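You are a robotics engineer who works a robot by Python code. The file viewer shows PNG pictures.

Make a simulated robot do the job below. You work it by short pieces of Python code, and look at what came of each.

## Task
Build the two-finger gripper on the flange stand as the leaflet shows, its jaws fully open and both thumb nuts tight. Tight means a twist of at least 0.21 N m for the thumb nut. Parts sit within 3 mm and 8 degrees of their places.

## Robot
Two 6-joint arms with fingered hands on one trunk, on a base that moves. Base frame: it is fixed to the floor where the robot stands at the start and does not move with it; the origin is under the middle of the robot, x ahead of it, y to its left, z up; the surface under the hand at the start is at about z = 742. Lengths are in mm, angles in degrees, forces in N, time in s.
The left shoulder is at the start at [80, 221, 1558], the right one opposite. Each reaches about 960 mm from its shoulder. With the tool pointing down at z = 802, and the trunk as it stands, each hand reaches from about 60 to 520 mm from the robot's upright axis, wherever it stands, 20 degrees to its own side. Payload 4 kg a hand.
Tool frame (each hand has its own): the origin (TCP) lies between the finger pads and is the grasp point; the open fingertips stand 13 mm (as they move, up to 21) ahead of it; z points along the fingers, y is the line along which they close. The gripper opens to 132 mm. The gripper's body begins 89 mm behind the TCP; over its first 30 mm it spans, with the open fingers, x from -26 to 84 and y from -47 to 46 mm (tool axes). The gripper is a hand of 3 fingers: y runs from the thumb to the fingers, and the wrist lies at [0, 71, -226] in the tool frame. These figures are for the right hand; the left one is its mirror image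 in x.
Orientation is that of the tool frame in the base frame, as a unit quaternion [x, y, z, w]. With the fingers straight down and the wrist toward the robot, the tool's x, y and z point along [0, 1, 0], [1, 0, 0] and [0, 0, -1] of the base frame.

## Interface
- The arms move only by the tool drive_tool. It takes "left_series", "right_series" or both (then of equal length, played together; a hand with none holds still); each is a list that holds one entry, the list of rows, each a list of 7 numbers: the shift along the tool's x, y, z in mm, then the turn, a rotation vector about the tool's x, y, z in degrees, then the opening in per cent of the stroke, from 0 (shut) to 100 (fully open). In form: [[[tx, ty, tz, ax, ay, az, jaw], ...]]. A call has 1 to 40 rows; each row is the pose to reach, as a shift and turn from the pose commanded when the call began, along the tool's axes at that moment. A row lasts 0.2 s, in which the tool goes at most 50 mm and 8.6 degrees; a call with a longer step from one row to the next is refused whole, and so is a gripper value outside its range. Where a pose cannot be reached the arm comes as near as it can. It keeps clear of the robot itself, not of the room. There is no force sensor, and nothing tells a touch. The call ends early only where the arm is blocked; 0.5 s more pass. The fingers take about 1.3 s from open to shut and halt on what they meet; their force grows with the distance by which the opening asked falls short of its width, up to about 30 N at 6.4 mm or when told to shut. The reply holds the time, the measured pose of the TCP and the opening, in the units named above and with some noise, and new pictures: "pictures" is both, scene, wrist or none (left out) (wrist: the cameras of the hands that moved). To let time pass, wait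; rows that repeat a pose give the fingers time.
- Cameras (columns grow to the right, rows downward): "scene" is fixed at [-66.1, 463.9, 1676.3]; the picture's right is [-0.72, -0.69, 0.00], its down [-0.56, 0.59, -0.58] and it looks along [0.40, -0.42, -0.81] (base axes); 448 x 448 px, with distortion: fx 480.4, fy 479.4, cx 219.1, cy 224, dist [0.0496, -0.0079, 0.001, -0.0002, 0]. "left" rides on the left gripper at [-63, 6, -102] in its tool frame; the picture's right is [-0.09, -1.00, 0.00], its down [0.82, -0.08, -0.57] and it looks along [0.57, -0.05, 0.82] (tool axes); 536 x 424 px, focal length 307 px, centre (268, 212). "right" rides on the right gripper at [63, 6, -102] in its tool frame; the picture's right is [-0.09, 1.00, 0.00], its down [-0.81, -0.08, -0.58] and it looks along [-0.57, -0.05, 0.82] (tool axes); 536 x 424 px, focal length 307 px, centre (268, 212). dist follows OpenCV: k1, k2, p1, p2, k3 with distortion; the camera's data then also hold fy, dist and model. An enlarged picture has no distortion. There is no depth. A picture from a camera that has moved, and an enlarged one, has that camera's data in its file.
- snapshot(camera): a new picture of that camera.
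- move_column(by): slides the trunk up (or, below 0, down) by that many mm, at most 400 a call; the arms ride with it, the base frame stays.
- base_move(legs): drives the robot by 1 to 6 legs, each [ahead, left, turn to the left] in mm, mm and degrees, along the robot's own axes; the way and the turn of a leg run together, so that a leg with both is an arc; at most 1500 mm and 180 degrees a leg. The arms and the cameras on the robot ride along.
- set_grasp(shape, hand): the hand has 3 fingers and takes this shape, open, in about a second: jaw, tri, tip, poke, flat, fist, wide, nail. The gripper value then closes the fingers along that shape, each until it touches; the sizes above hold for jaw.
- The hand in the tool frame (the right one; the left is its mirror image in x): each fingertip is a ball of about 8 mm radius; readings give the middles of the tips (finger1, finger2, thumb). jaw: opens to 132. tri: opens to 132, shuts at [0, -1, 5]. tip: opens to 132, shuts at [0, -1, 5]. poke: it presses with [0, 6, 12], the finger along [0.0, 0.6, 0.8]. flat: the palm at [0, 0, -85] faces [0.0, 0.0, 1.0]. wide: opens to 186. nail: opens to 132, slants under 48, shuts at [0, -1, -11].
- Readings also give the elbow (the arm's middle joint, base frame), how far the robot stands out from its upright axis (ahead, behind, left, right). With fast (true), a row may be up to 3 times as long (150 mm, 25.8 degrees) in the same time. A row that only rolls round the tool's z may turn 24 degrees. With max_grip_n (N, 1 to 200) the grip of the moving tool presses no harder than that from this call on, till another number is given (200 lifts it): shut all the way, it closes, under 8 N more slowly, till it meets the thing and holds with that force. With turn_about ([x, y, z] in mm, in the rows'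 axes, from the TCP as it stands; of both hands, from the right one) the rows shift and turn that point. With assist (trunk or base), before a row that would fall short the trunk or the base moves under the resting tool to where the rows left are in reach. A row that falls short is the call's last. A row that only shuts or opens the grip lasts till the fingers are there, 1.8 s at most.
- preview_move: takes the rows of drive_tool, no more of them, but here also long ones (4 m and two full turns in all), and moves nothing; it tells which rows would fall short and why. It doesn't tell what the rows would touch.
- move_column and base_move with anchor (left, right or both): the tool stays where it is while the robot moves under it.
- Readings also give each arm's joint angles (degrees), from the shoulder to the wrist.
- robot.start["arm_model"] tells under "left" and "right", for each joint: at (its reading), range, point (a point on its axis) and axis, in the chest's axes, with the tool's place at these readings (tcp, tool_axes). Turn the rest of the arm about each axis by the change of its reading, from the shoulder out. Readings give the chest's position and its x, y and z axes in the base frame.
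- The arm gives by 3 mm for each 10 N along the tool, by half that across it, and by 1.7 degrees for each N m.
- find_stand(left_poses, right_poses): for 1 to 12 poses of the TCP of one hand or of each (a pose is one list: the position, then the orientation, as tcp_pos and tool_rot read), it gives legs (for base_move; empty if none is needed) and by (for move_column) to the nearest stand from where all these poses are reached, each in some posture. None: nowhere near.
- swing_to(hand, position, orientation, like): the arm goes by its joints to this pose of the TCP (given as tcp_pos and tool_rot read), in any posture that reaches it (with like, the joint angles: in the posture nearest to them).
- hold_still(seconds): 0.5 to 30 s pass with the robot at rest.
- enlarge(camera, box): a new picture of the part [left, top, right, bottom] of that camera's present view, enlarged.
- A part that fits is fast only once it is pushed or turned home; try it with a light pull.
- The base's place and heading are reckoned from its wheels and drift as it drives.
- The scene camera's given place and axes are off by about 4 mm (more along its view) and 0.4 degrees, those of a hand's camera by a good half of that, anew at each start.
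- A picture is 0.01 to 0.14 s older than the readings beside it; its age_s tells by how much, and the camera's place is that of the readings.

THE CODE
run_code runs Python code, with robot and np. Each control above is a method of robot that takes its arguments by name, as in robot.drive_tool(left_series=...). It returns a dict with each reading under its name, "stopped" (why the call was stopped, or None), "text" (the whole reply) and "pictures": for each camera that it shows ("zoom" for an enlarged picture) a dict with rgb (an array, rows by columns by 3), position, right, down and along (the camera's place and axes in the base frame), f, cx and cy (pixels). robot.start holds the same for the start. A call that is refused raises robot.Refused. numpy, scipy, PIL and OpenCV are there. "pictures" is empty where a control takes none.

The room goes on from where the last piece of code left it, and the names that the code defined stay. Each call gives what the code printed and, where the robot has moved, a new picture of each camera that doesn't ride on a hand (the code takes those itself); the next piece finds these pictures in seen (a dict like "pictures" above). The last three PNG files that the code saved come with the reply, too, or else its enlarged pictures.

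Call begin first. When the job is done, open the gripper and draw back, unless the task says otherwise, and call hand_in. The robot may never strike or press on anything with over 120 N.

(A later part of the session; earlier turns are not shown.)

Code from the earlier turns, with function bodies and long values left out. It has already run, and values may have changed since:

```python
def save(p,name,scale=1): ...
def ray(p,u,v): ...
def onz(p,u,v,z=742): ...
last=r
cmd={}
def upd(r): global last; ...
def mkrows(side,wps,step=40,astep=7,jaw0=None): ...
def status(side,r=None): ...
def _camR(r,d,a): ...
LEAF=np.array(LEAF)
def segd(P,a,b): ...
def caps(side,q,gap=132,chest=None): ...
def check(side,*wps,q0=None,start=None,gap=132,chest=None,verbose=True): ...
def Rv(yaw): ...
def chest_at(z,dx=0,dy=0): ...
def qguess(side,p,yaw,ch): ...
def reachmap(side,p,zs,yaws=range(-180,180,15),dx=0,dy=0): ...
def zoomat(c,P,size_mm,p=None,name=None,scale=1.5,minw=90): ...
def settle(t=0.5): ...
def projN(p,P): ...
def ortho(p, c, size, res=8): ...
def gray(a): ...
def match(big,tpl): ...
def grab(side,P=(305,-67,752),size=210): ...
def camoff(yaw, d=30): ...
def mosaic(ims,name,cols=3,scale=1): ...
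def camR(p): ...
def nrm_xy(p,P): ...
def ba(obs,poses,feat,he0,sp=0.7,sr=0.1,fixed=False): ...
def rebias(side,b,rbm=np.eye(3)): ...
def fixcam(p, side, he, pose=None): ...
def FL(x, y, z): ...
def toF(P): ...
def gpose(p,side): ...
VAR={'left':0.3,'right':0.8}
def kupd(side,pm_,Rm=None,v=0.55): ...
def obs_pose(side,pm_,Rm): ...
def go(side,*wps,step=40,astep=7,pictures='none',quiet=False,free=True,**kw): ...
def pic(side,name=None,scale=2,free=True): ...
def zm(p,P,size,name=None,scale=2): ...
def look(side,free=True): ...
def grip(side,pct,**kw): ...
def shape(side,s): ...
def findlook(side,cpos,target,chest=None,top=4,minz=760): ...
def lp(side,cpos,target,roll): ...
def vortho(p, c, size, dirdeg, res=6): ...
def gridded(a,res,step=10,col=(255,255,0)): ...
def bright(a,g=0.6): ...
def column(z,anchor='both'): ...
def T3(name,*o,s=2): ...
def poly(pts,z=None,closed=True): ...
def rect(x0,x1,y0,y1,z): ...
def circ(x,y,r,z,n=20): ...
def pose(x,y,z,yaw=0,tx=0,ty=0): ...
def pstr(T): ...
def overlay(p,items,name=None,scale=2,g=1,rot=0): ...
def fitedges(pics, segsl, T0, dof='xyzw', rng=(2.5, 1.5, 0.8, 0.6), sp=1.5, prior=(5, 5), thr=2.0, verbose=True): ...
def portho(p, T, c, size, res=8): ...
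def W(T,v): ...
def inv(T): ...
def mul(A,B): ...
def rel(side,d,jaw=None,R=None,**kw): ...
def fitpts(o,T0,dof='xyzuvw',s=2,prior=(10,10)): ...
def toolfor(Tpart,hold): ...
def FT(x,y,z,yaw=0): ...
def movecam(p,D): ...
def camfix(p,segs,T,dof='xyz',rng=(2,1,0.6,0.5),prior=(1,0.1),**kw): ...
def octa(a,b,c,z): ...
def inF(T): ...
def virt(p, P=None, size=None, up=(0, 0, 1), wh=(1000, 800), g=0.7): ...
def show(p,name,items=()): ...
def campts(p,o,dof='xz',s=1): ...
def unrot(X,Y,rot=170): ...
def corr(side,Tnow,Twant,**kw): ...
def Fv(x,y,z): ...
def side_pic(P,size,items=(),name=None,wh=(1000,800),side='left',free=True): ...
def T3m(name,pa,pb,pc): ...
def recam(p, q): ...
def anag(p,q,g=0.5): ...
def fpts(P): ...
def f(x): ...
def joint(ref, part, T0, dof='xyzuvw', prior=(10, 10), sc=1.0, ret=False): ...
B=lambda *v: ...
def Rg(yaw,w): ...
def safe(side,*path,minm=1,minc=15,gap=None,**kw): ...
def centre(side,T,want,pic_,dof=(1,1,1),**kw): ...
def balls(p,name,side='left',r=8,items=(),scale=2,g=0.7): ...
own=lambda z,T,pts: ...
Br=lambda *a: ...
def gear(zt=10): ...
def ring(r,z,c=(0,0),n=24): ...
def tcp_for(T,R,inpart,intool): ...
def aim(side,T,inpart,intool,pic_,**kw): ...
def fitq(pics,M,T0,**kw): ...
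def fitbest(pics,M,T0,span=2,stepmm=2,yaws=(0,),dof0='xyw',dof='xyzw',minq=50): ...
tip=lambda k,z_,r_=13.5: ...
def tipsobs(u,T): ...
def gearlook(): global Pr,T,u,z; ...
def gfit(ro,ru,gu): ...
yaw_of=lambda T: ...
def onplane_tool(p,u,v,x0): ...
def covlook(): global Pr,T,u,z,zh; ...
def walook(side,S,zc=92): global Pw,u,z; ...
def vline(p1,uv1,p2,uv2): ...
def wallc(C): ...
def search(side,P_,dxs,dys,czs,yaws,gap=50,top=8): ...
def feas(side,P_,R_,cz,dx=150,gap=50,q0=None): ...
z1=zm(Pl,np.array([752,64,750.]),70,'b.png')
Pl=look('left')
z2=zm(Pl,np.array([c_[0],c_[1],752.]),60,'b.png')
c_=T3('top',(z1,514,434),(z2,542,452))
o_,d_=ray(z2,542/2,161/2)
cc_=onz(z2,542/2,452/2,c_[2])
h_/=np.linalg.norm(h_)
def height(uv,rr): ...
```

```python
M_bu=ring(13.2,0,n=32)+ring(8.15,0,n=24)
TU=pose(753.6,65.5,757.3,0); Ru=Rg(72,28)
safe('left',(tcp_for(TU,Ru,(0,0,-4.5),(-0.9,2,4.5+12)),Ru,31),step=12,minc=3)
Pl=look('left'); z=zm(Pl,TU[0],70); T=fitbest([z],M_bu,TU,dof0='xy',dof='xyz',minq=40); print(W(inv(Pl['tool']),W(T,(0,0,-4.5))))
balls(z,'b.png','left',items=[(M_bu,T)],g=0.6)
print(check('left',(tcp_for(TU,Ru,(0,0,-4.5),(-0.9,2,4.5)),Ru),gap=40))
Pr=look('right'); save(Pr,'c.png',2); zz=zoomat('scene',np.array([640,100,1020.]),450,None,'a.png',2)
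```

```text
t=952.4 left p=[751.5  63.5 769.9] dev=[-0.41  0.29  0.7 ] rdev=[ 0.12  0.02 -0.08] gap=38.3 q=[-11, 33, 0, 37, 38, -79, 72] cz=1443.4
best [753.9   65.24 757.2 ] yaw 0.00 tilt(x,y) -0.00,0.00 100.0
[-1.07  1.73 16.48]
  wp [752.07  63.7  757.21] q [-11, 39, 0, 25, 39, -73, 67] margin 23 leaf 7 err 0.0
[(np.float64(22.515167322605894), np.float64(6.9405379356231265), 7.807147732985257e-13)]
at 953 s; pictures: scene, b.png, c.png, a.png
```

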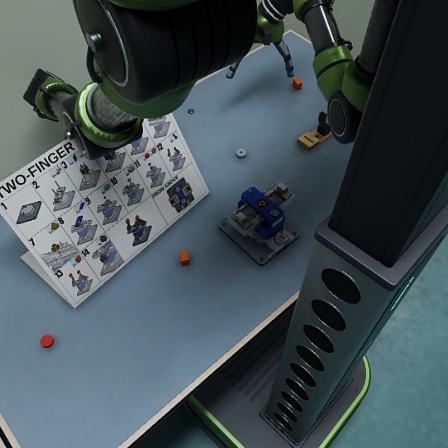

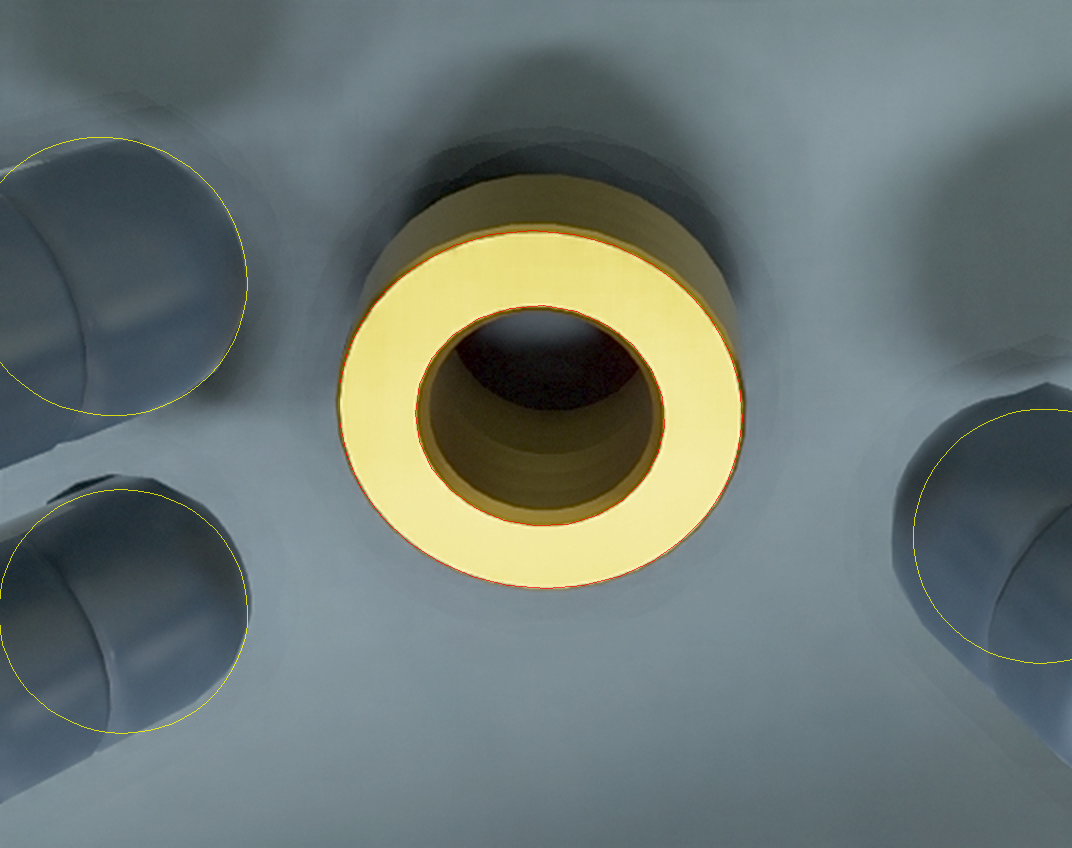

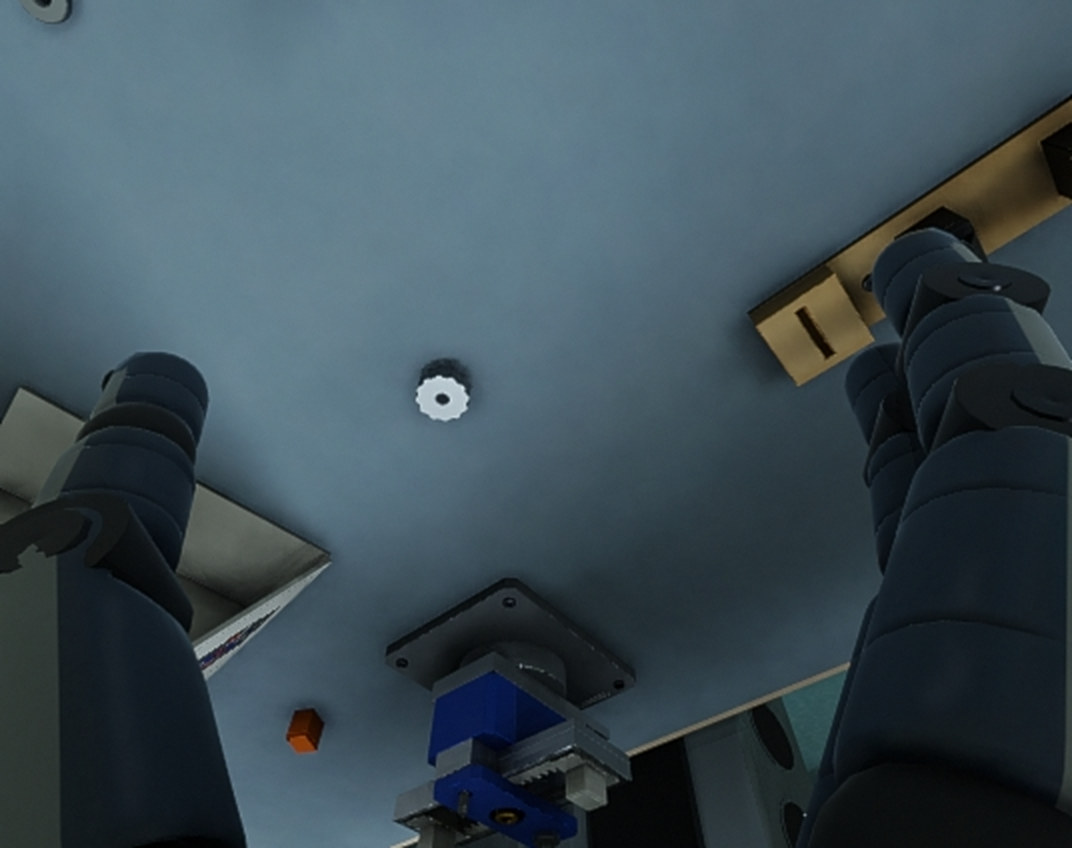

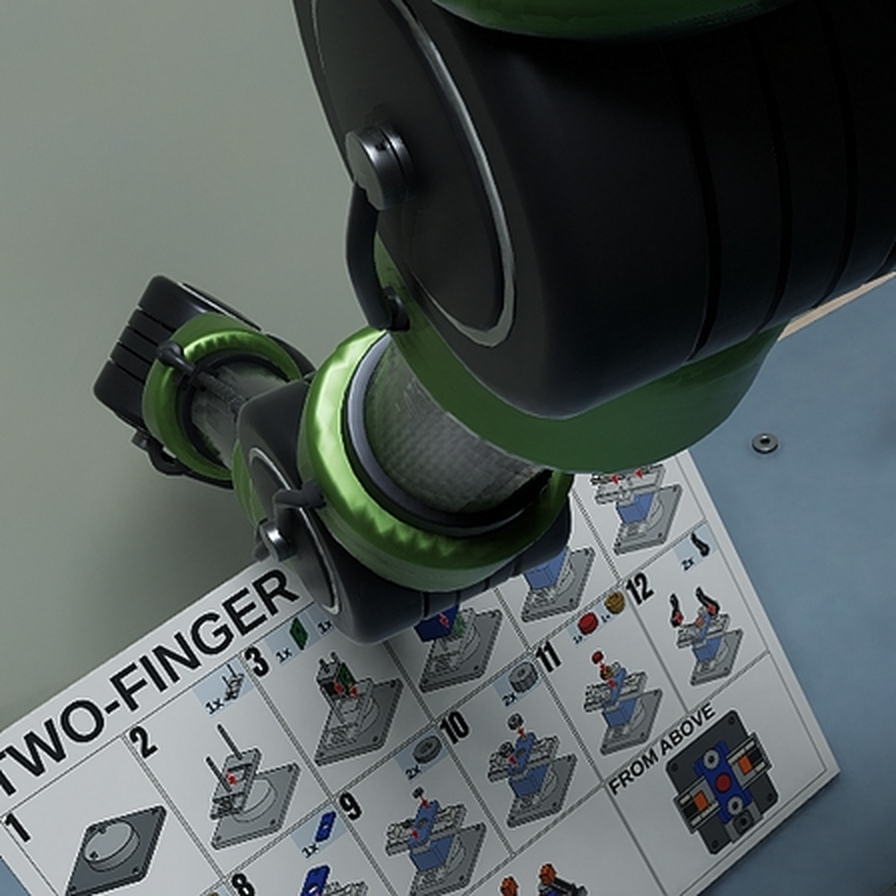

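```python
def clear(side): 
    C=caps(side,np.array(last[side+'_joint angles']),40); return [round(segd(LEAF,a,b)-r_) for a,b,r_ in C][:4]
print(clear('left'))
aim('left',T,(0,0,-4.2),(-0.9,2,4.5),Pl,step=4)
print(clear('left'))
Pl=look('left'); z=zm(Pl,TU[0],70); T=fitbest([z],M_bu,T,dof0='xy',dof='xyz',minq=40); e=W(inv(Pl['tool']),W(T,(0,0,-4.2))); print(e)
if np.linalg.norm(e-[-0.9,2,4.5])>1.3:
    aim('left',T,(0,0,-4.2),(-0.9,2,4.5),Pl,step=4)
grip('left',0,max_grip_n=8); upd(robot.hold_still(seconds=0.5))
rel('left',(0,0,8),step=3,free=False)
Pl=look('left'); z=zm(Pl,W(Pl['tool'],(0,2,0)),70); print(last['left_fingertips'],last['left_finger_gap']); balls(z,'b.png','left',g=0.6)
```

```text
[135, -1, 81, 94]
t=954.7 left p=[751.7  61.6 756.9] dev=[-0.67 -1.84 -0.51] rdev=[-0.01 -0.06 -0.07] gap=40.3 q=[-11, 36, 0, 31, 39, -76, 70] cz=1443.4
[134, 0, 84, 91]
best [753.22  66.15 756.45] yaw 0.00 tilt(x,y) -0.00,0.00 100.0
[-0.06  3.25  5.16]
t=955.8 left p=[751.2  64.3 758.1] dev=[-0.48 -0.05  1.43] rdev=[-0.   -0.05 -0.05] gap=40.3 q=[-11, 36, 0, 31, 39, -76, 69] cz=1443.4
 grip 0 gap 19.2 [[-11.8, 16.7, 4.9], [12.2, 15.2, 5.9], [-0.3, -18.5, 3.5]] 
t=958.6 left p=[751.7  65.2 767.8] dev=[0.1  0.86 2.88] rdev=[ 0.13  0.05 -0.15] gap=19.1 q=[-11, 34, 0, 35, 38, -78, 71] cz=1443.4
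[[-11.8, 16.7, 4.9], [11.4, 15.4, 5.8], [-0.3, -18.5, 3.5]] 19.1
at 959 s; pictures: scene, b.png
```

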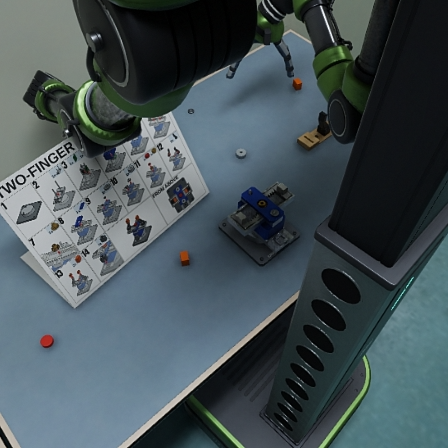

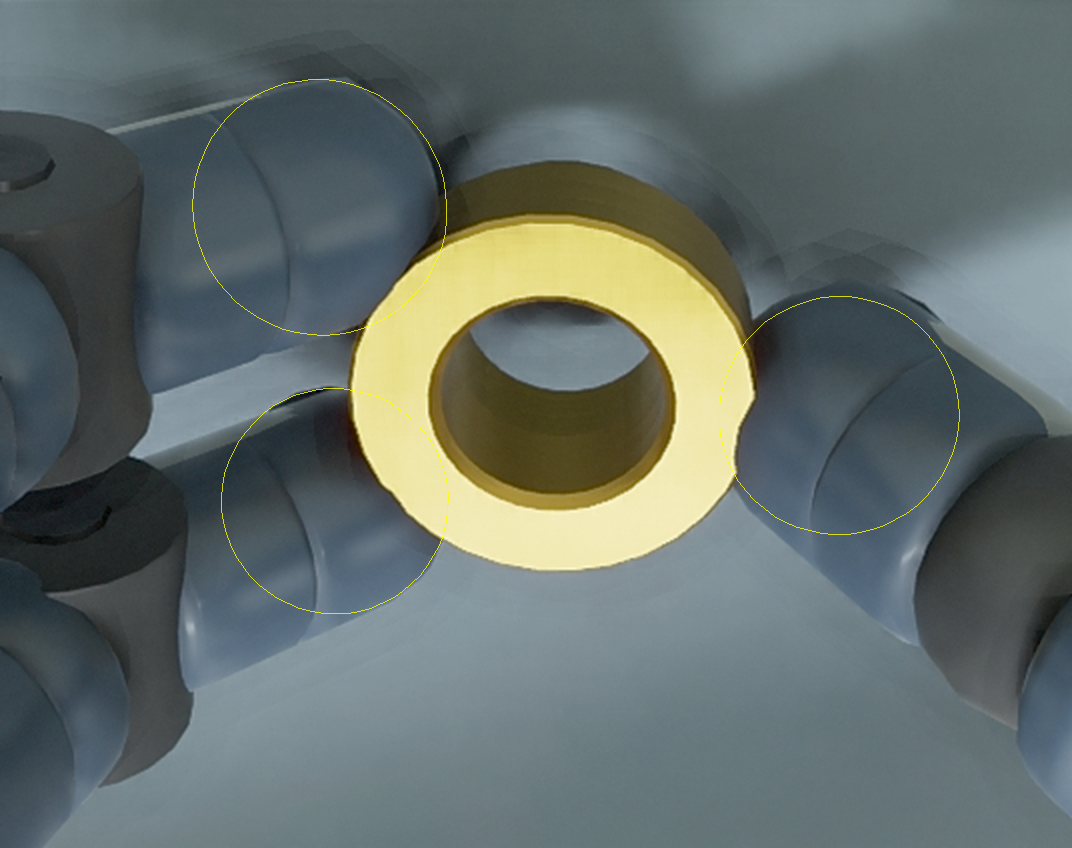

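```python
T=fitbest([z],M_bu,(W(Pl['tool'],(-1.5,1,0.3)),np.eye(3)),dof0='xy',dof='xyzuv',minq=40); HU=mul(inv(Pl['tool']),T); print(HU[0])
safe('left',(cmd['left'][0]+[0,0,105],Rg(76,28)),step=15,minc=-3)
column(1490)
safe('left',((752,64,955),Rg(82,28)),step=20)
column(1590)
for P_ in [(400,250,758),(400,330,758),(380,200,758)]:
    print(P_); reachmap('left',np.array(P_,float),[1585,1500,1450])
```

```text
best [753.14  65.17 765.29] yaw -0.00 tilt(x,y) -0.58,0.83 96.0
[-1.29  1.04  0.19]
t=960.9 left p=[750.1  66.6 872.4] dev=[-1.48  2.03  1.96] rdev=[-0.02 -0.05  0.09] gap=19.2 q=[-10, 26, 0, 67, 38, -94, 89] cz=1443.4
column [154.7, 1.0, 1487.3] None []
t=962.7 left p=[751.9  65.1 871.1] dev=[0.32 0.53 0.66] rdev=[-0.02 -0.05 -0.02] gap=19.1 q=[-10, 27, 0, 57, 38, -88, 84] cz=1487.2
t=962.7 right p=[ 554.7 -327.5  919. ] dev=[ 1.81  1.18 -1.42] rdev=[-0.04 -0.08 -0.04] gap=131.9 q=[31, -10, 0, 112, 40, -93, 105] cz=1487.2
t=964.2 left p=[750.3  65.9 954.3] dev=[-1.7  1.9 -0.7] rdev=[ 0.08 -0.18 -0.15] gap=19.1 q=[-10, 25, 0, 75, 38, -96, 98] cz=1487.2
column [155.6, 0.8, 1585.2] None []
t=966.9 left p=[752.2  66.8 954.6] dev=[ 0.2  2.8 -0.4] rdev=[ 0.08 -0.17 -0.26] gap=19.1 q=[-10, 26, 0, 56, 38, -83, 87] cz=1585.3
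t=966.9 right p=[ 554.3 -327.2  921. ] dev=[-0.19  0.44  1.84] rdev=[-0.03 -0.06 -0.04] gap=131.9 q=[31, -9, 0, 95, 40, -81, 94] cz=1585.3
(400, 250, 758)
  z1585: |OOOOOOOOOOOOOOOOOOOOOOOO|
  z1500: |bbbbbbOOOOOOOOOOOOOObbbb|
  z1450: |bbbbbbbOOOjjjjjjOOObbbbb|
(400, 330, 758)
  z1585: |OOOOOOOOOOOOLOOOOOOOOOOO|
  z1500: |bbjbbbOOOOOOLOOOOOOOOOOb|
  z1450: |bbjbbbbOOOOjjjjjjjOOOObb|
(380, 200, 758)
  z1585: |bbOOOOOOOOOOOOOOOOOOOObb|
  z1500: |bbbbbbOOOOOOOOOOOObbbbbb|
  z1450: |bbbbbbbOOjjjjjjOObbbbbbb|
at 967 s; pictures: scene
```

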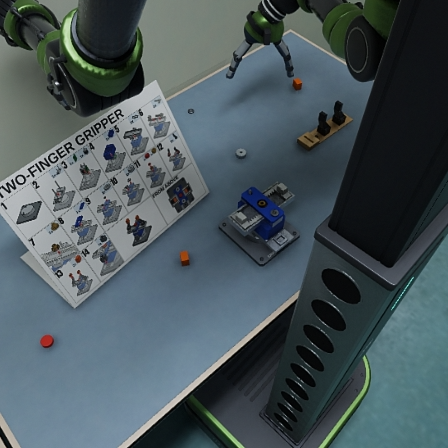

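```python
safe('left',((745,70,1075),Rg(100,28)),((600,220,1075),Rg(118,28)),((450,260,1060),Rg(125,28)),step=25,astep=5)
safe('left',((400,260,930),Rg(100,28)),((385,255,800),Rg(80,28)),((385,255,768),Rg(80,28)),step=20,astep=5)
Pl=look('left'); z=zm(Pl,W(Pl['tool'],(0,2,0)),70); T=fitbest([z],M_bu,mul(Pl['tool'],HU),dof0='xy',dof='xyzuv',minq=40); print(last['left_fingertips'],last['left_finger_gap']); balls(z,'b.png','left',g=0.6)
```

```text
Traceback (most recent call last):
  File "code241", line 1, in <module>
    safe('left',((745,70,1075),Rg(100,28)),((600,220,1075),Rg(118,28)),((450,260,1060),Rg(125,28)),step=25,astep=5)
    ~~~~^^^^^^^^^^^^^^^^^^^^^^^^^^^^^^^^^^^^^^^^^^^^^^^^^^^^^^^^^^^^^^^^^^^^^^^^^^^^^^^^^^^^^^^^^^^^^^^^^^^^^^^^^^^
  File "code116", line 15, in safe
    if 'fall short' in t: raise RuntimeError('NOT RUN: %s %s'%(t.split('\n')[0],[(round(a),round(b),round(c)) for a,b,c in o]))
                          ^^^^^^^^^^^^^^^^^^^^^^^^^^^^^^^^^^^^^^^^^^^^^^^^^^^^^^^^^^^^^^^^^^^^^^^^^^^^^^^^^^^^^^^^^^^^^^^^^^^^^
RuntimeError: NOT RUN: left hand would fall short: row 21 (row 21: the arm would meet the robot's body; short by 16.0 mm and 1.0 degrees; the last pose is in reach with the trunk moved by -100.0 mm; with assist the robot looks for a place from which the rows are in reach) [(25, 108, 0), (19, 43, 0), (15, 58, 0)]
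at 967 s; pictures: scene
```

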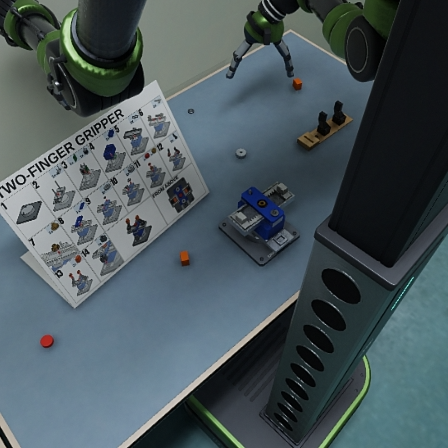

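```python
safe('left',((745,70,1075),Rg(100,28)),((600,200,1075),Rg(115,28)),((495,220,1050),Rg(115,28)),step=25,astep=5)
safe('left',((460,230,900),Rg(90,28)),((405,240,800),Rg(75,28)),((400,240,768),Rg(75,28)),step=20,astep=5)
Pl=look('left'); z=zm(Pl,W(Pl['tool'],(0,2,0)),70); T=fitbest([z],M_bu,mul(Pl['tool'],HU),dof0='xy',dof='xyzuv',minq=40); print(last['left_fingertips'],last['left_finger_gap']); balls(z,'b.png','left',g=0.6)
```

```text
t=971.4 left p=[ 493.6  221.7 1050.3] dev=[-1.4  1.7  0.3] rdev=[0.11 0.18 0.18] gap=18.7 q=[13, -21, 0, 127, 37, -95, 109] cz=1586.4
t=975.1 left p=[398.4 241.1 769.5] dev=[-1.6  1.1  1.5] rdev=[ 0.1  -0.04 -0.06] gap=18.3 q=[23, -16, 0, 74, 29, -83, 42] cz=1586.4
best [400.02 240.84 768.65] yaw 3.29 tilt(x,y) 0.62,-0.74 82.0
[[-11.6, 17.0, 5.3], [12.3, 13.5, 5.6], [0.2, -18.8, 4.0]] 18.3
at 976 s; pictures: scene, b.png
```

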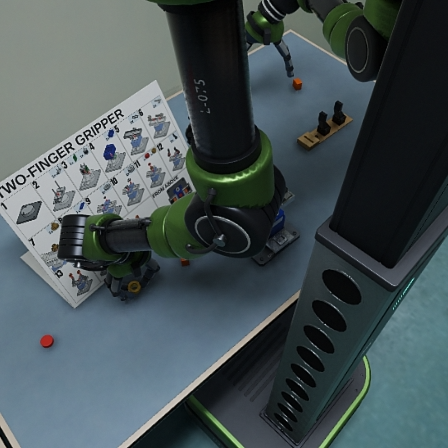

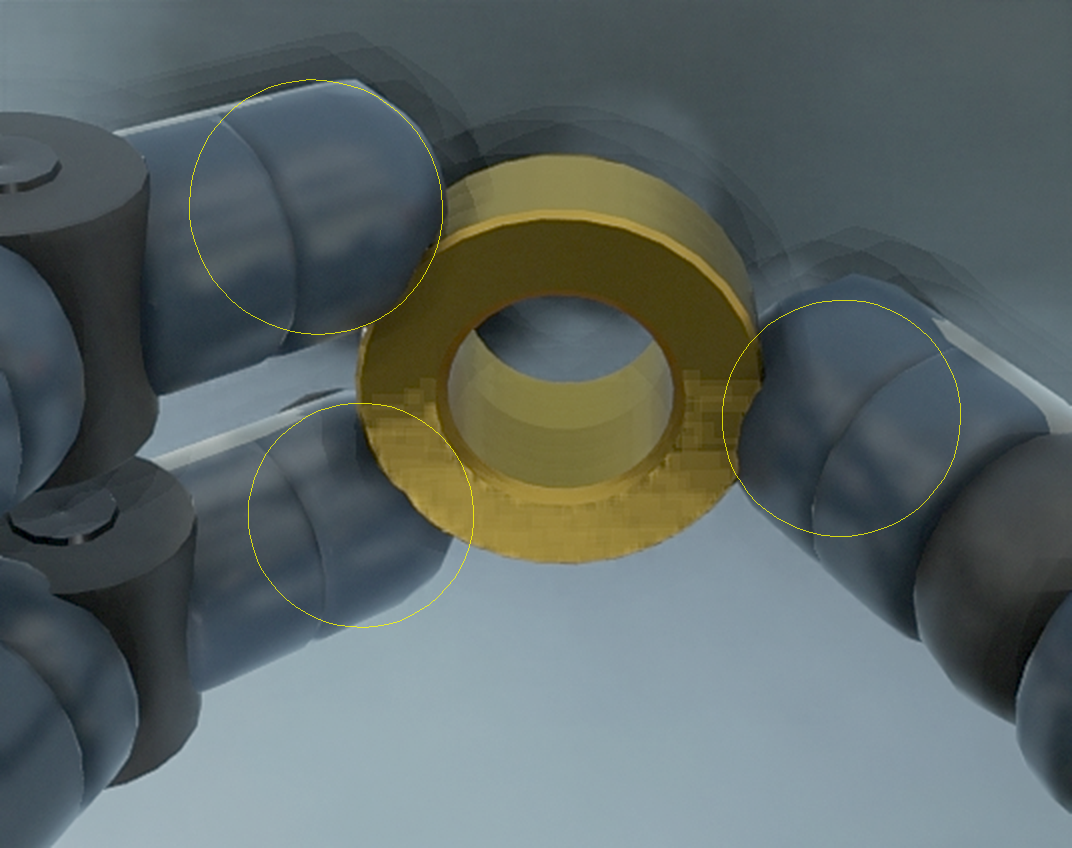

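```python
rel('left',(0,0,-11.6),step=2.5,free=False)
grip('left',32)
rel('left',(0,0,45),step=10,free=False)
Pl=look('left'); z=zm(Pl,np.array([400,240,755.]),70); TU=fitbest([z],M_bu,pose(400,240.8,757.3),dof0='xy',dof='xyz',minq=40); overlay(z,[(M_bu,TU)],'b.png',g=0.6)
```

```text
t=976.8 left p=[398.1 239.7 758.8] dev=[-0.32 -1.05  1.4 ] rdev=[ 0.09 -0.04  0.11] gap=18.4 q=[23, -15, 0, 70, 29, -81, 41] cz=1586.5
 grip 32 gap 45.1 [[-11.5, 29.4, 5.4], [11.5, 28.7, 5.8], [-0.5, -32.2, 3.7]] 
t=979.5 left p=[399.1 240.9 800.1] dev=[ 0.68  0.15 -2.3 ] rdev=[ 0.18 -0.17  0.11] gap=41.4 q=[23, -19, 0, 82, 29, -88, 45] cz=1586.4
best [400.31 241.04 759.11] yaw 0.00 tilt(x,y) -0.00,0.00 80.0
at 980 s; pictures: scene, b.png
```

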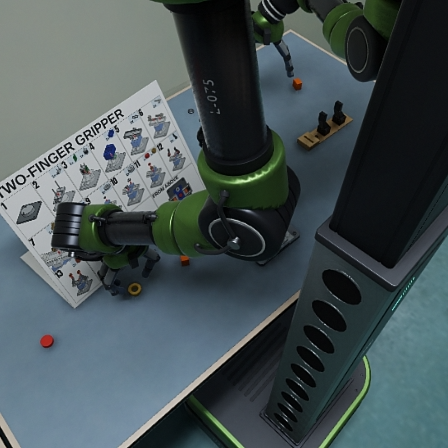

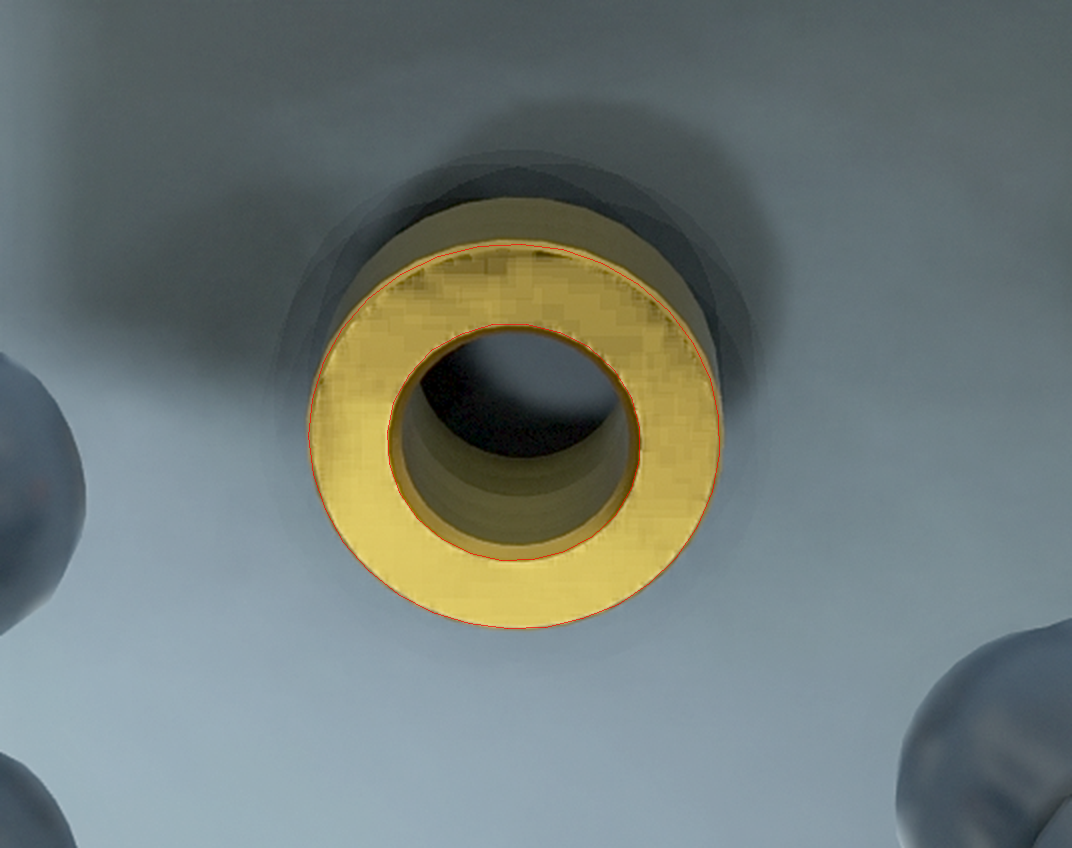

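```python
safe('left',((460,230,900),Rv(90)),((495,220,1050),Rv(115)),((600,240,1075),Rv(118)),step=30,astep=6)
safe('left',((770,275,1050),Rv(118)),((788,279,950),Rv(118)),step=30,astep=6)
Pl=look('left'); save(Pl,'a.png',2); z1=zm(Pl,np.array([791,279,752.]),70,'b.png')
for yw_ in (100,110,120,130,140):
    print(yw_,[(cz,feas('left',(791,279,758),Rv(yw_),cz,dx=0)) for cz in (1430,1440,1450,1460,1470,1480)])
```

```text
t=983.4 left p=[ 598.2  236.3 1077.7] dev=[-1.8 -3.7  2.7] rdev=[ 0.14 -0.08 -0.12] gap=41.2 q=[13, -4, 0, 116, 39, -98, 115] cz=1585.7
t=986.1 left p=[788.6 278.1 949.9] dev=[ 0.6 -0.9 -0.1] rdev=[ 0.14 -0.08 -0.12] gap=41.2 q=[12, 27, 0, 54, 40, -73, 96] cz=1586.3
100 [(1430, (20, 14, 20)), (1440, None), (1450, None), (1460, None), (1470, None), (1480, None)]
110 [(1430, (31, -7, 24)), (1440, (25, 3, 24)), (1450, (10, 24, 25)), (1460, None), (1470, None), (1480, None)]
120 [(1430, (38, -21, 31)), (1440, (34, -13, 31)), (1450, (28, -4, 31)), (1460, (19, 9, 31)), (1470, None), (1480, None)]
130 [(1430, (43, -30, 39)), (1440, (40, -24, 39)), (1450, (35, -17, 39)), (1460, (30, -9, 39)), (1470, (22, 2, 39)), (1480, None)]
140 [(1430, (48, -36, 48)), (1440, (44, -31, 48)), (1450, (40, -25, 48)), (1460, (36, -18, 48)), (1470, (30, -11, 48)), (1480, (23, -2, 48))]
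at 987 s; pictures: scene, a.png, b.png
```

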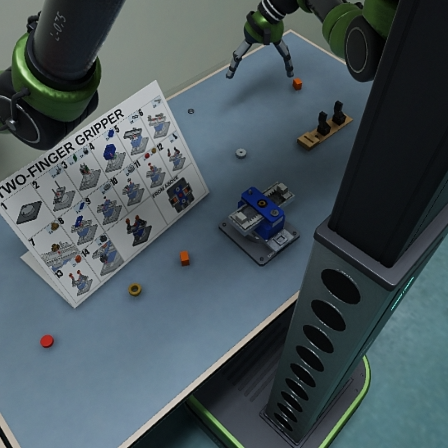

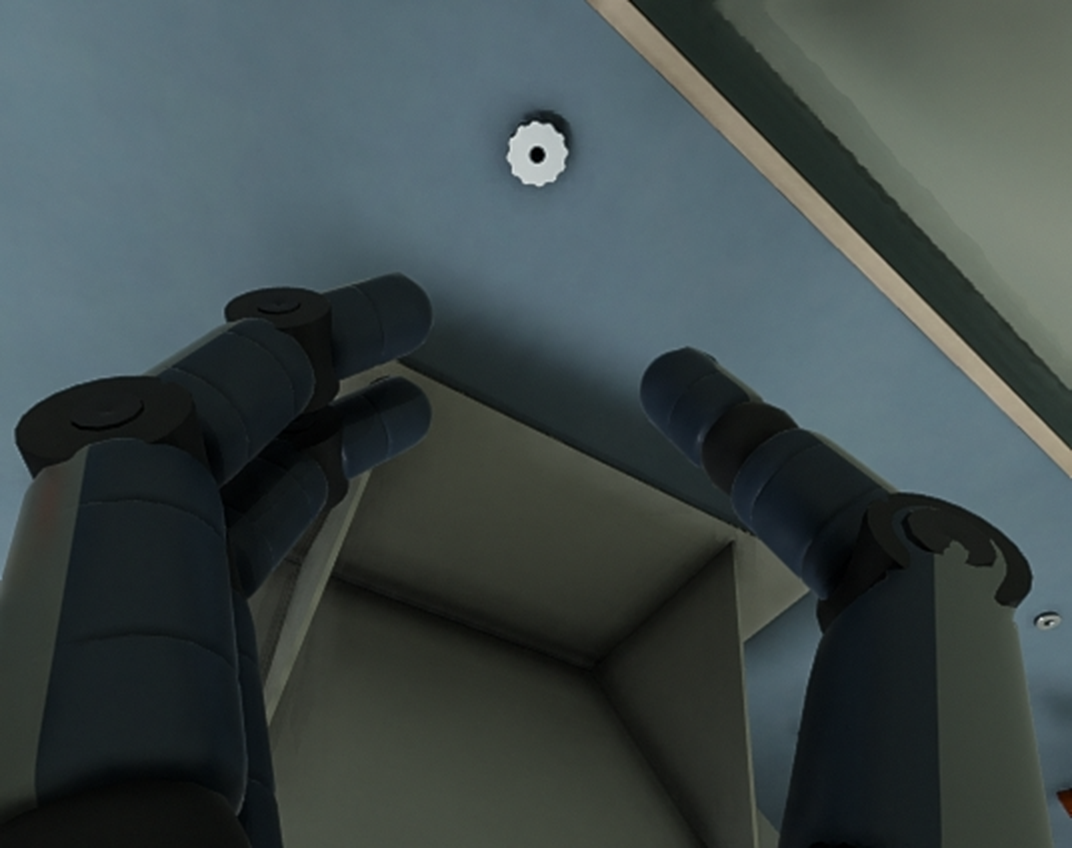

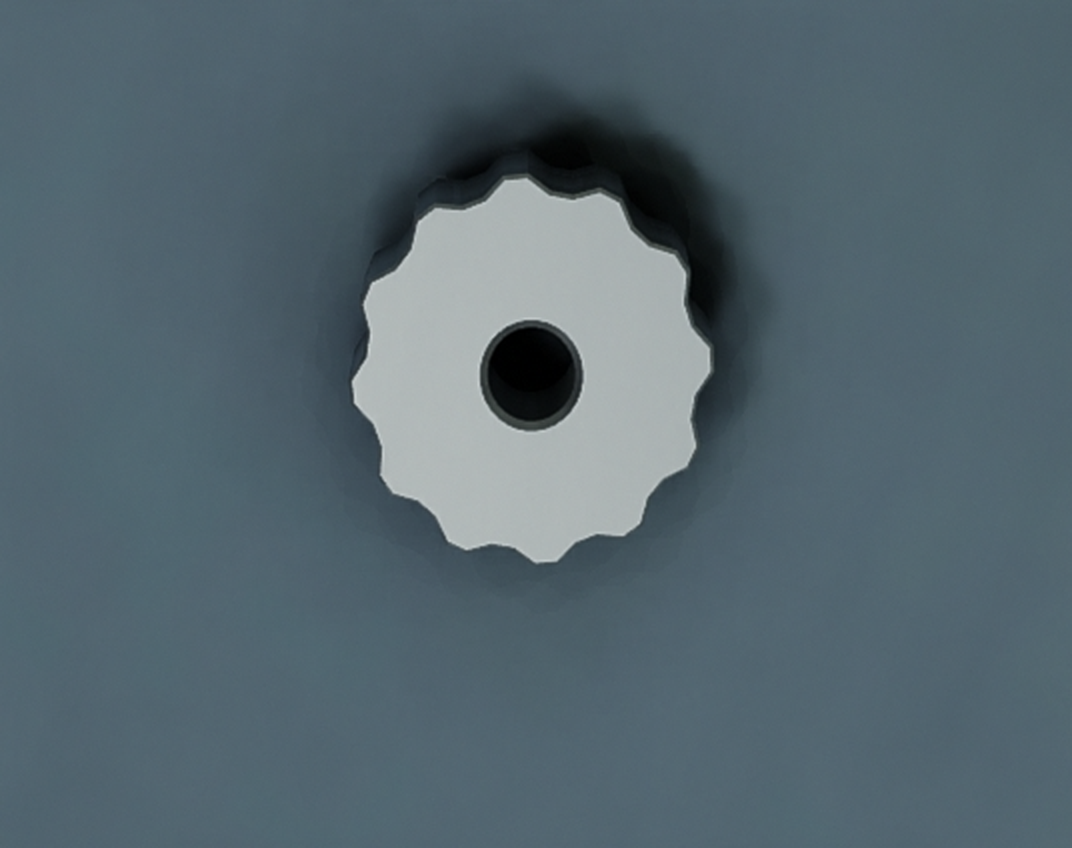

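```python
c_=onz(z1,532/2,375/2,755); print(c_)
print('edge',onz(Pl,640/2,18/2,741),onz(Pl,1000/2,372/2,741),'wall foot',onz(Pl,745/2,75/2,80),onz(Pl,1000/2,300/2,80))
column(1500)
safe('left',((c_[0],c_[1],870),Rv(114)),step=20)
column(1455)
safe('left',((c_[0],c_[1],810),Rv(113)),step=15,minc=5)
print(clear('left'))
Pl=look('left'); z2=zm(Pl,np.array([c_[0],c_[1],752.]),60,'b.png')
```

```text
[793.99 281.41 755.  ]
edge [860.59 272.87 741.  ] [839.32 -10.97 741.  ] wall foot [925.6   23.64  80.  ] [ 916.56 -573.24   80.  ]
column [154.2, -0.4, 1503.1] None []
t=989.0 left p=[788.8 277.6 950. ] dev=[-0.16 -0.86  0.57] rdev=[ 0.1  -0.06 -0.07] gap=41.2 q=[12, 25, 0, 72, 38, -85, 106] cz=1503.3
t=989.0 right p=[ 553.3 -328.2  920.8] dev=[-1.02 -0.95  0.  ] rdev=[-0.13 -0.02 -0.14] gap=131.9 q=[31, -10, 0, 109, 40, -91, 103] cz=1503.3
t=990.6 left p=[794.8 280.7 871.9] dev=[ 0.81 -0.71  1.9 ] rdev=[-0.22 -0.05  0.01] gap=41.2 q=[13, 29, 0, 51, 41, -76, 92] cz=1503.3
column [153.3, 1.8, 1455.5] None []
t=992.3 left p=[794.9 280.4 871.6] dev=[ 0.91 -1.01  1.6 ] rdev=[-0.25  0.06  0.13] gap=41.2 q=[13, 27, 0, 62, 40, -83, 98] cz=1455.9
t=992.3 right p=[ 553.1 -327.9  920.7] dev=[-0.31  0.2  -0.1 ] rdev=[-0.11 -0.01 -0.01] gap=131.9 q=[31, -9, 0, 117, 40, -98, 108] cz=1455.9
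t=994.2 left p=[793.3 283.  810.3] dev=[-0.69  1.59  0.3 ] rdev=[ 0.    0.   -0.04] gap=41.2 q=[13, 30, 0, 47, 41, -74, 89] cz=1455.9
[146, 18, 85, 105]
at 995 s; pictures: scene, b.png
```

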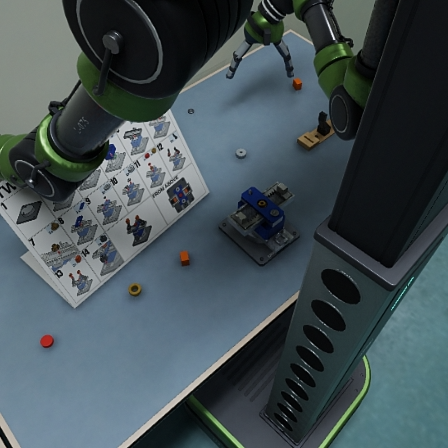

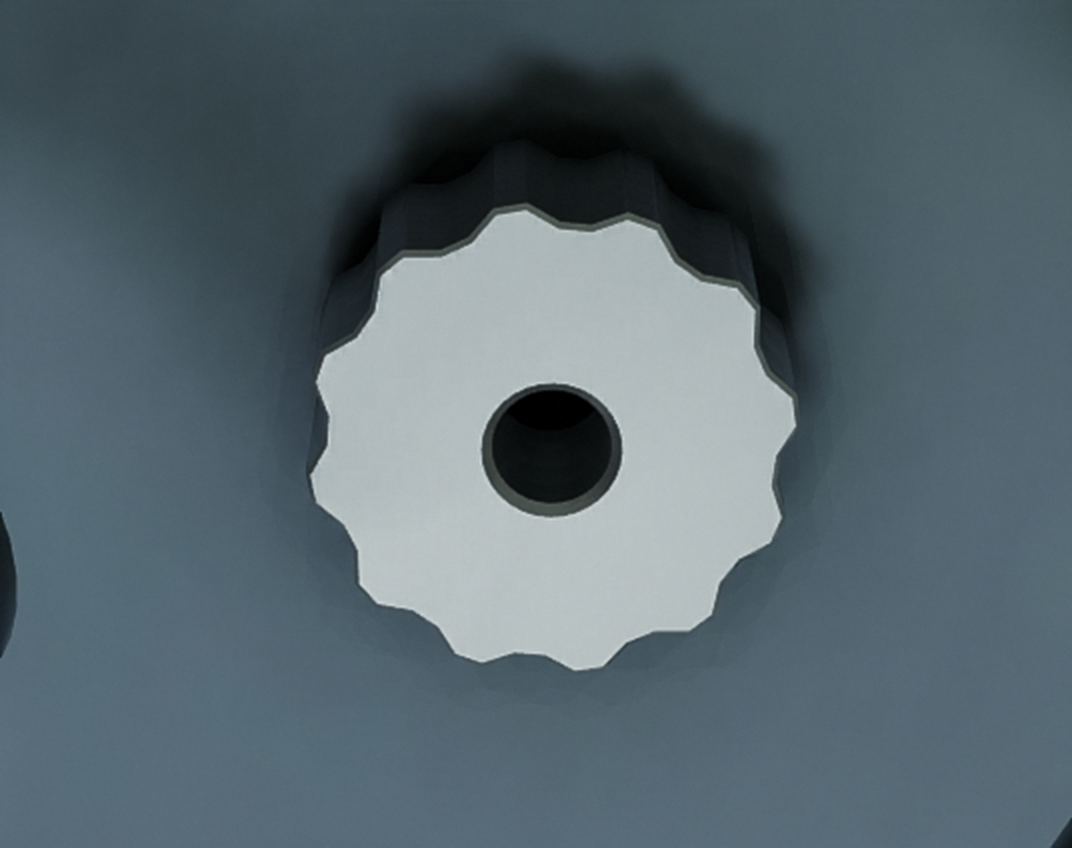

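```python
c_=T3('top',(z1,532,375),(z2,552,450))
for zt_ in (751,753,755):
    print(zt_,'OD',np.linalg.norm(onz(z2,312/2,488/2,zt_)-onz(z2,796/2,412/2,zt_)),'OD1',np.linalg.norm(onz(z1,353/2,393/2,zt_)-onz(z1,711/2,357/2,zt_)),'hole',np.linalg.norm(onz(z2,482/2,450/2,zt_)-onz(z2,622/2,450/2,zt_)),'bore',np.linalg.norm(onz(z2,492/2,446/2,zt_-.5)-onz(z2,612/2,446/2,zt_-.5)))
zt_=753; cc_=onz(z2,552/2,450/2,zt_); o_=z2['position']; h_=(o_-cc_)[:2]; h_/=np.linalg.norm(h_)
def height(uv,rr):
    o_,d_=ray(z2,uv[0]/2,uv[1]/2); t=(rr-(o_-cc_)[:2]@h_)/(d_[:2]@h_); return (o_+t*d_)[2]-zt_
print('side bottom',height((512,141),13.9),'bore bottom',height((552,430),-3.35))
for uv_ in [(497,213),(526,209),(555,228),(592,231),(629,218),(657,229)]:
    d_=onz(z2,uv_[0]/2,uv_[1]/2,zt_)-cc_; print(np.linalg.norm(d_).round(2),np.degrees(np.arctan2(d_[1],d_[0])).round(1))
```

```text
top [794.32 281.12 755.85] [0.43, 0.43]
751 OD 27.940768949595924 OD1 27.6693324286342 hole 7.982139317465536 bore 6.857499591362431
753 OD 27.59438712225662 OD1 27.48557649009731 hole 7.883184703587605 bore 6.772749801657199
755 OD 27.248005294917288 OD1 27.30182055156035 hole 7.78423008970962 bore 6.688000011952125
side bottom -11.404794750926044 bore bottom -11.21413788427708
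13.79 41.1
13.74 34.5
12.63 28.0
12.64 18.9
13.78 11.2
13.76 4.4
at 995 s; pictures: none, as the robot has not moved
```

```python
def nutm(z_=0,rs=(13.75,13.75,12.62,12.62)):
    P_=[]
    for k in range(12):
        for a,r_ in zip((-3.35,3.35,10.4,19.6),rs):
            t=np.radians(30*k+a); P_.append(np.array([r_*np.cos(t),r_*np.sin(t),z_]))
    return [(P_[i],P_[(i+1)%48]) for i in range(48)]
M_nut=nutm()+ring(3.93,0,n=16)
cc_=onz(z2,552/2,450/2,753.5); TN=fitedges([z2],M_nut,pose(*cc_,7.8),dof='xyzw',rng=(0.8,0.6,0.6))
Rn=Rg(yaw_of(TN)+105,50)
print(feas('left',tcp_for(TN,Rn,(0,0,0),(-0.9,1.5,3)),Rn,1455,dx=0))
safe('left',(tcp_for(TN,Rn,(0,0,0),(-0.9,1.5,17)),Rn,31),step=10,minc=-3)
print(clear('left'))
Pl=look('left'); z=zm(Pl,TN[0],70); T=fitbest([z],M_nut,TN,minq=40); print(mul(inv(Pl['tool']),T)[0])
balls(z,'b.png','left',items=[(M_nut,T)],g=0.6)
```

```text
fit [793.65 280.25 753.62] yaw 7.89 tilt(x,y) -0.00,0.00 inliers ['100%']
None
t=996.0 left p=[791.3 277.3 771.1] dev=[-2.29 -0.79  0.53] rdev=[-0.28 -0.03  0.29] gap=40.0 q=[12, 35, 0, 32, 42, -66, 83] cz=1454.0
[140, 8, 86, 106]
best [794.51 281.05 753.38] yaw 7.96 tilt(x,y) -0.00,0.00 100.0
[-2.92  1.9  17.13]
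at 996 s; pictures: scene, b.png
```

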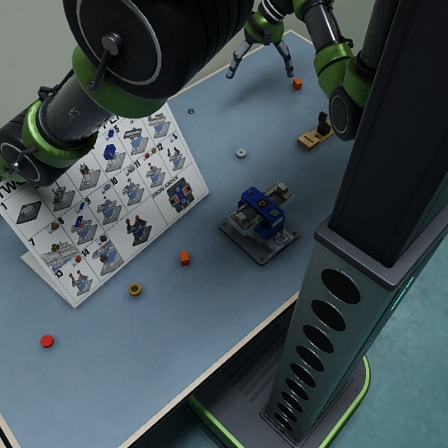

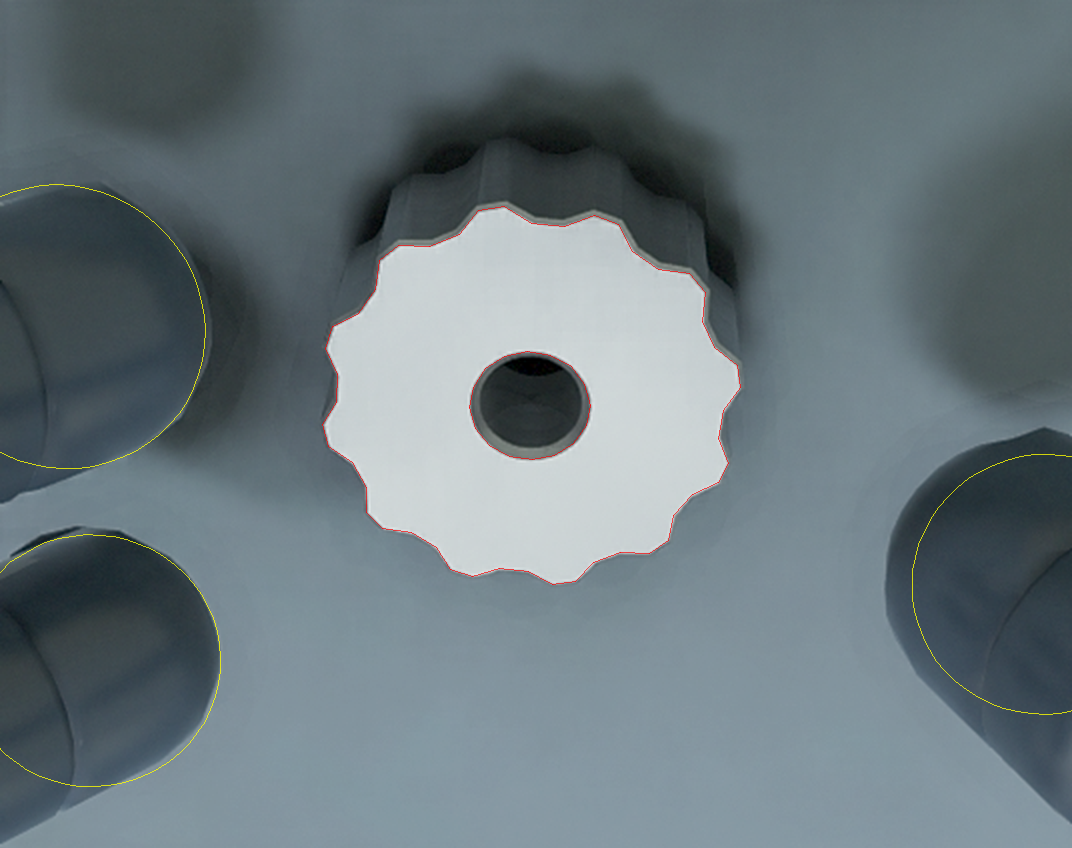

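```python
import inspect
status('left'); status('right')
print(VAR)
```

```text
t=996.5 left p=[791.2 277.5 771.3] dev=[-1.57 -0.3   0.83] rdev=[-0.18 -0.12  0.21] gap=40.0 q=[12, 35, 0, 32, 42, -66, 83] cz=1454.0
t=996.5 right p=[ 553.  -327.9  920.5] dev=[-0.13  0.02 -0.21] rdev=[-0.1  -0.01 -0.01] gap=131.9 q=[31, -9, 0, 117, 40, -98, 108] cz=1454.0
{'left': np.float64(0.13044615355665315), 'right': 0.4899799128615295}
at 996 s; pictures: none, as the robot has not moved
```

```python
Pl=look('left'); 
T=fitbest([Pl],M_nut,TN,span=1,stepmm=1,dof0='xyw',dof='xyw')
print(W(inv(Pl['tool']),T[0]))
balls(Pl,'a.png','left',items=[(M_nut,T)])
e=W(inv(Pl['tool']),T[0])-np.array((-0.9,1.5,3.)); d=Pl['tool'][1]@e; print(d)
rows=mkrows('left',[(cmd['left'][0]+d,cmd['left'][1])],8,7)[0]
print(robot.preview_move(left_series=[rows])['text'])
print(clear('left'), last['left_fingertips'])
```

```text
best [794.41 281.03 753.62] yaw 7.97 tilt(x,y) -0.00,0.00 89.0
[-3.13  1.91 16.86]
[  1.74   1.53 -13.85]
every row is in reach
left fingertips at the last pose, as now bent (base frame): [[795.0, 311.0, 754.0], [773.0, 300.0, 754.0], [807.0, 252.0, 752.0]]
[140, 8, 86, 106] [[-11.5, 29.4, 5.4], [11.3, 28.5, 4.9], [-0.1, -30.3, 4.4]]
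at 997 s; pictures: scene, a.png
```

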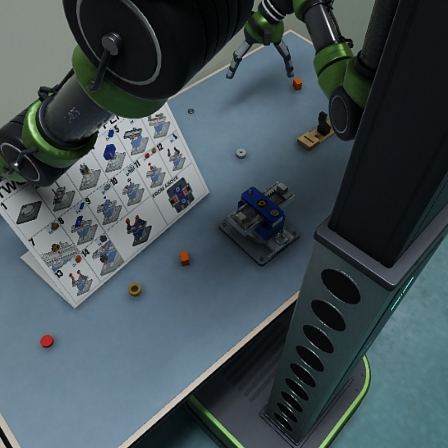

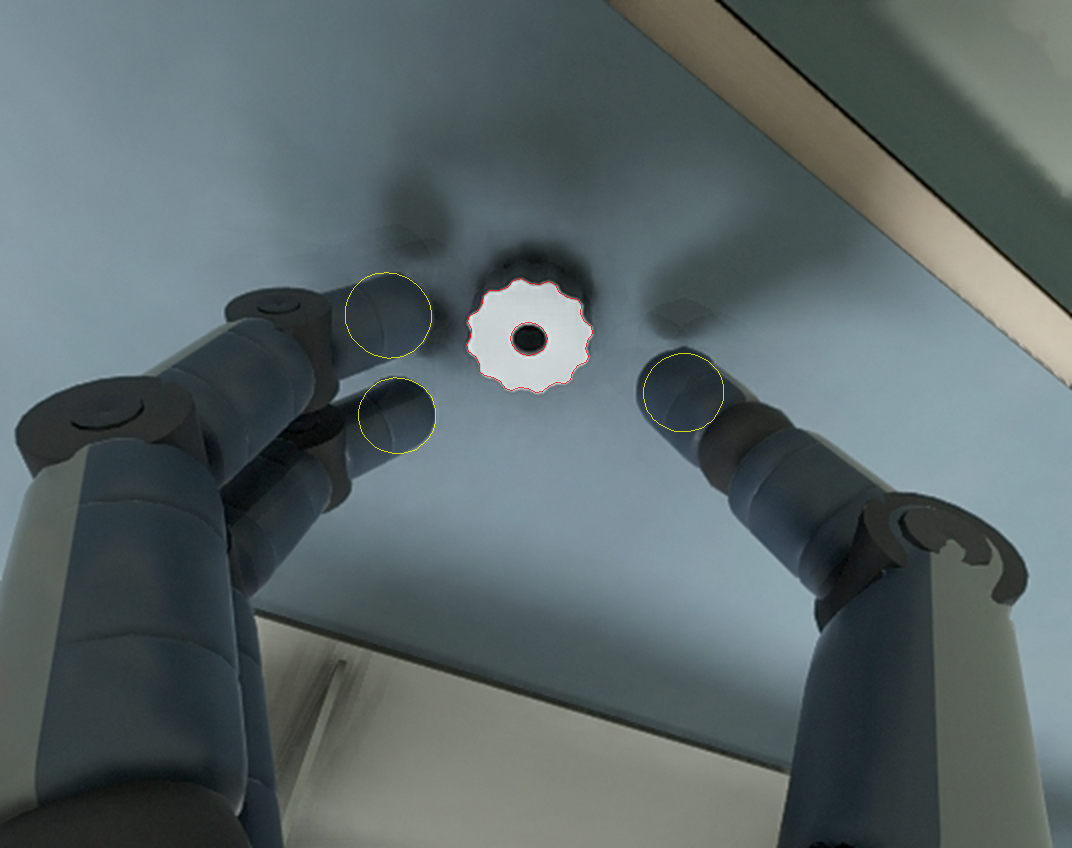

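```python
rel('left',d*[1,1,0.6],step=6); print(clear('left'))
Pl=look('left'); T=fitbest([Pl],M_nut,T,span=1,stepmm=1,dof0='xyw',dof='xyw'); print(W(inv(Pl['tool']),T[0]))
aim('left',T,(0,0,0),(-0.9,1.5,3.2),Pl,step=4,free=False); print(clear('left'))
Pl=look('left',False); T=fitbest([Pl],M_nut,T,span=1,stepmm=1,dof0='xyw',dof='xyw'); print(W(inv(Pl['tool']),T[0]))
balls(Pl,'a.png','left',items=[(M_nut,T)]); status('left')
```

```text
t=998.0 left p=[795.  278.8 763. ] dev=[ 0.79 -0.43  0.87] rdev=[-0.15 -0.    0.16] gap=40.0 q=[12, 39, 0, 24, 44, -62, 80] cz=1454.0
[142, 15, 89, 109]
best [793.65 280.49 753.62] yaw 7.84 tilt(x,y) -0.00,0.00 93.0
[0.47 1.49 8.87]
t=999.3 left p=[793.2 279.9 757.9] dev=[-0.24  1.21  1.11] rdev=[-0.08 -0.1   0.1 ] gap=39.9 q=[12, 40, 0, 19, 45, -60, 77] cz=1454.0
[144, 17, 89, 109]
best [794.81 280.88 753.62] yaw 7.83 tilt(x,y) -0.00,0.00 89.0
[-1.74  0.9   2.22]
t=999.8 left p=[793.1 279.8 757.8] dev=[-0.34  1.11  1.01] rdev=[-0.08 -0.1   0.1 ] gap=41.6 q=[12, 40, 0, 19, 45, -60, 77] cz=1454.0
at 1000 s; pictures: scene, a.png
```

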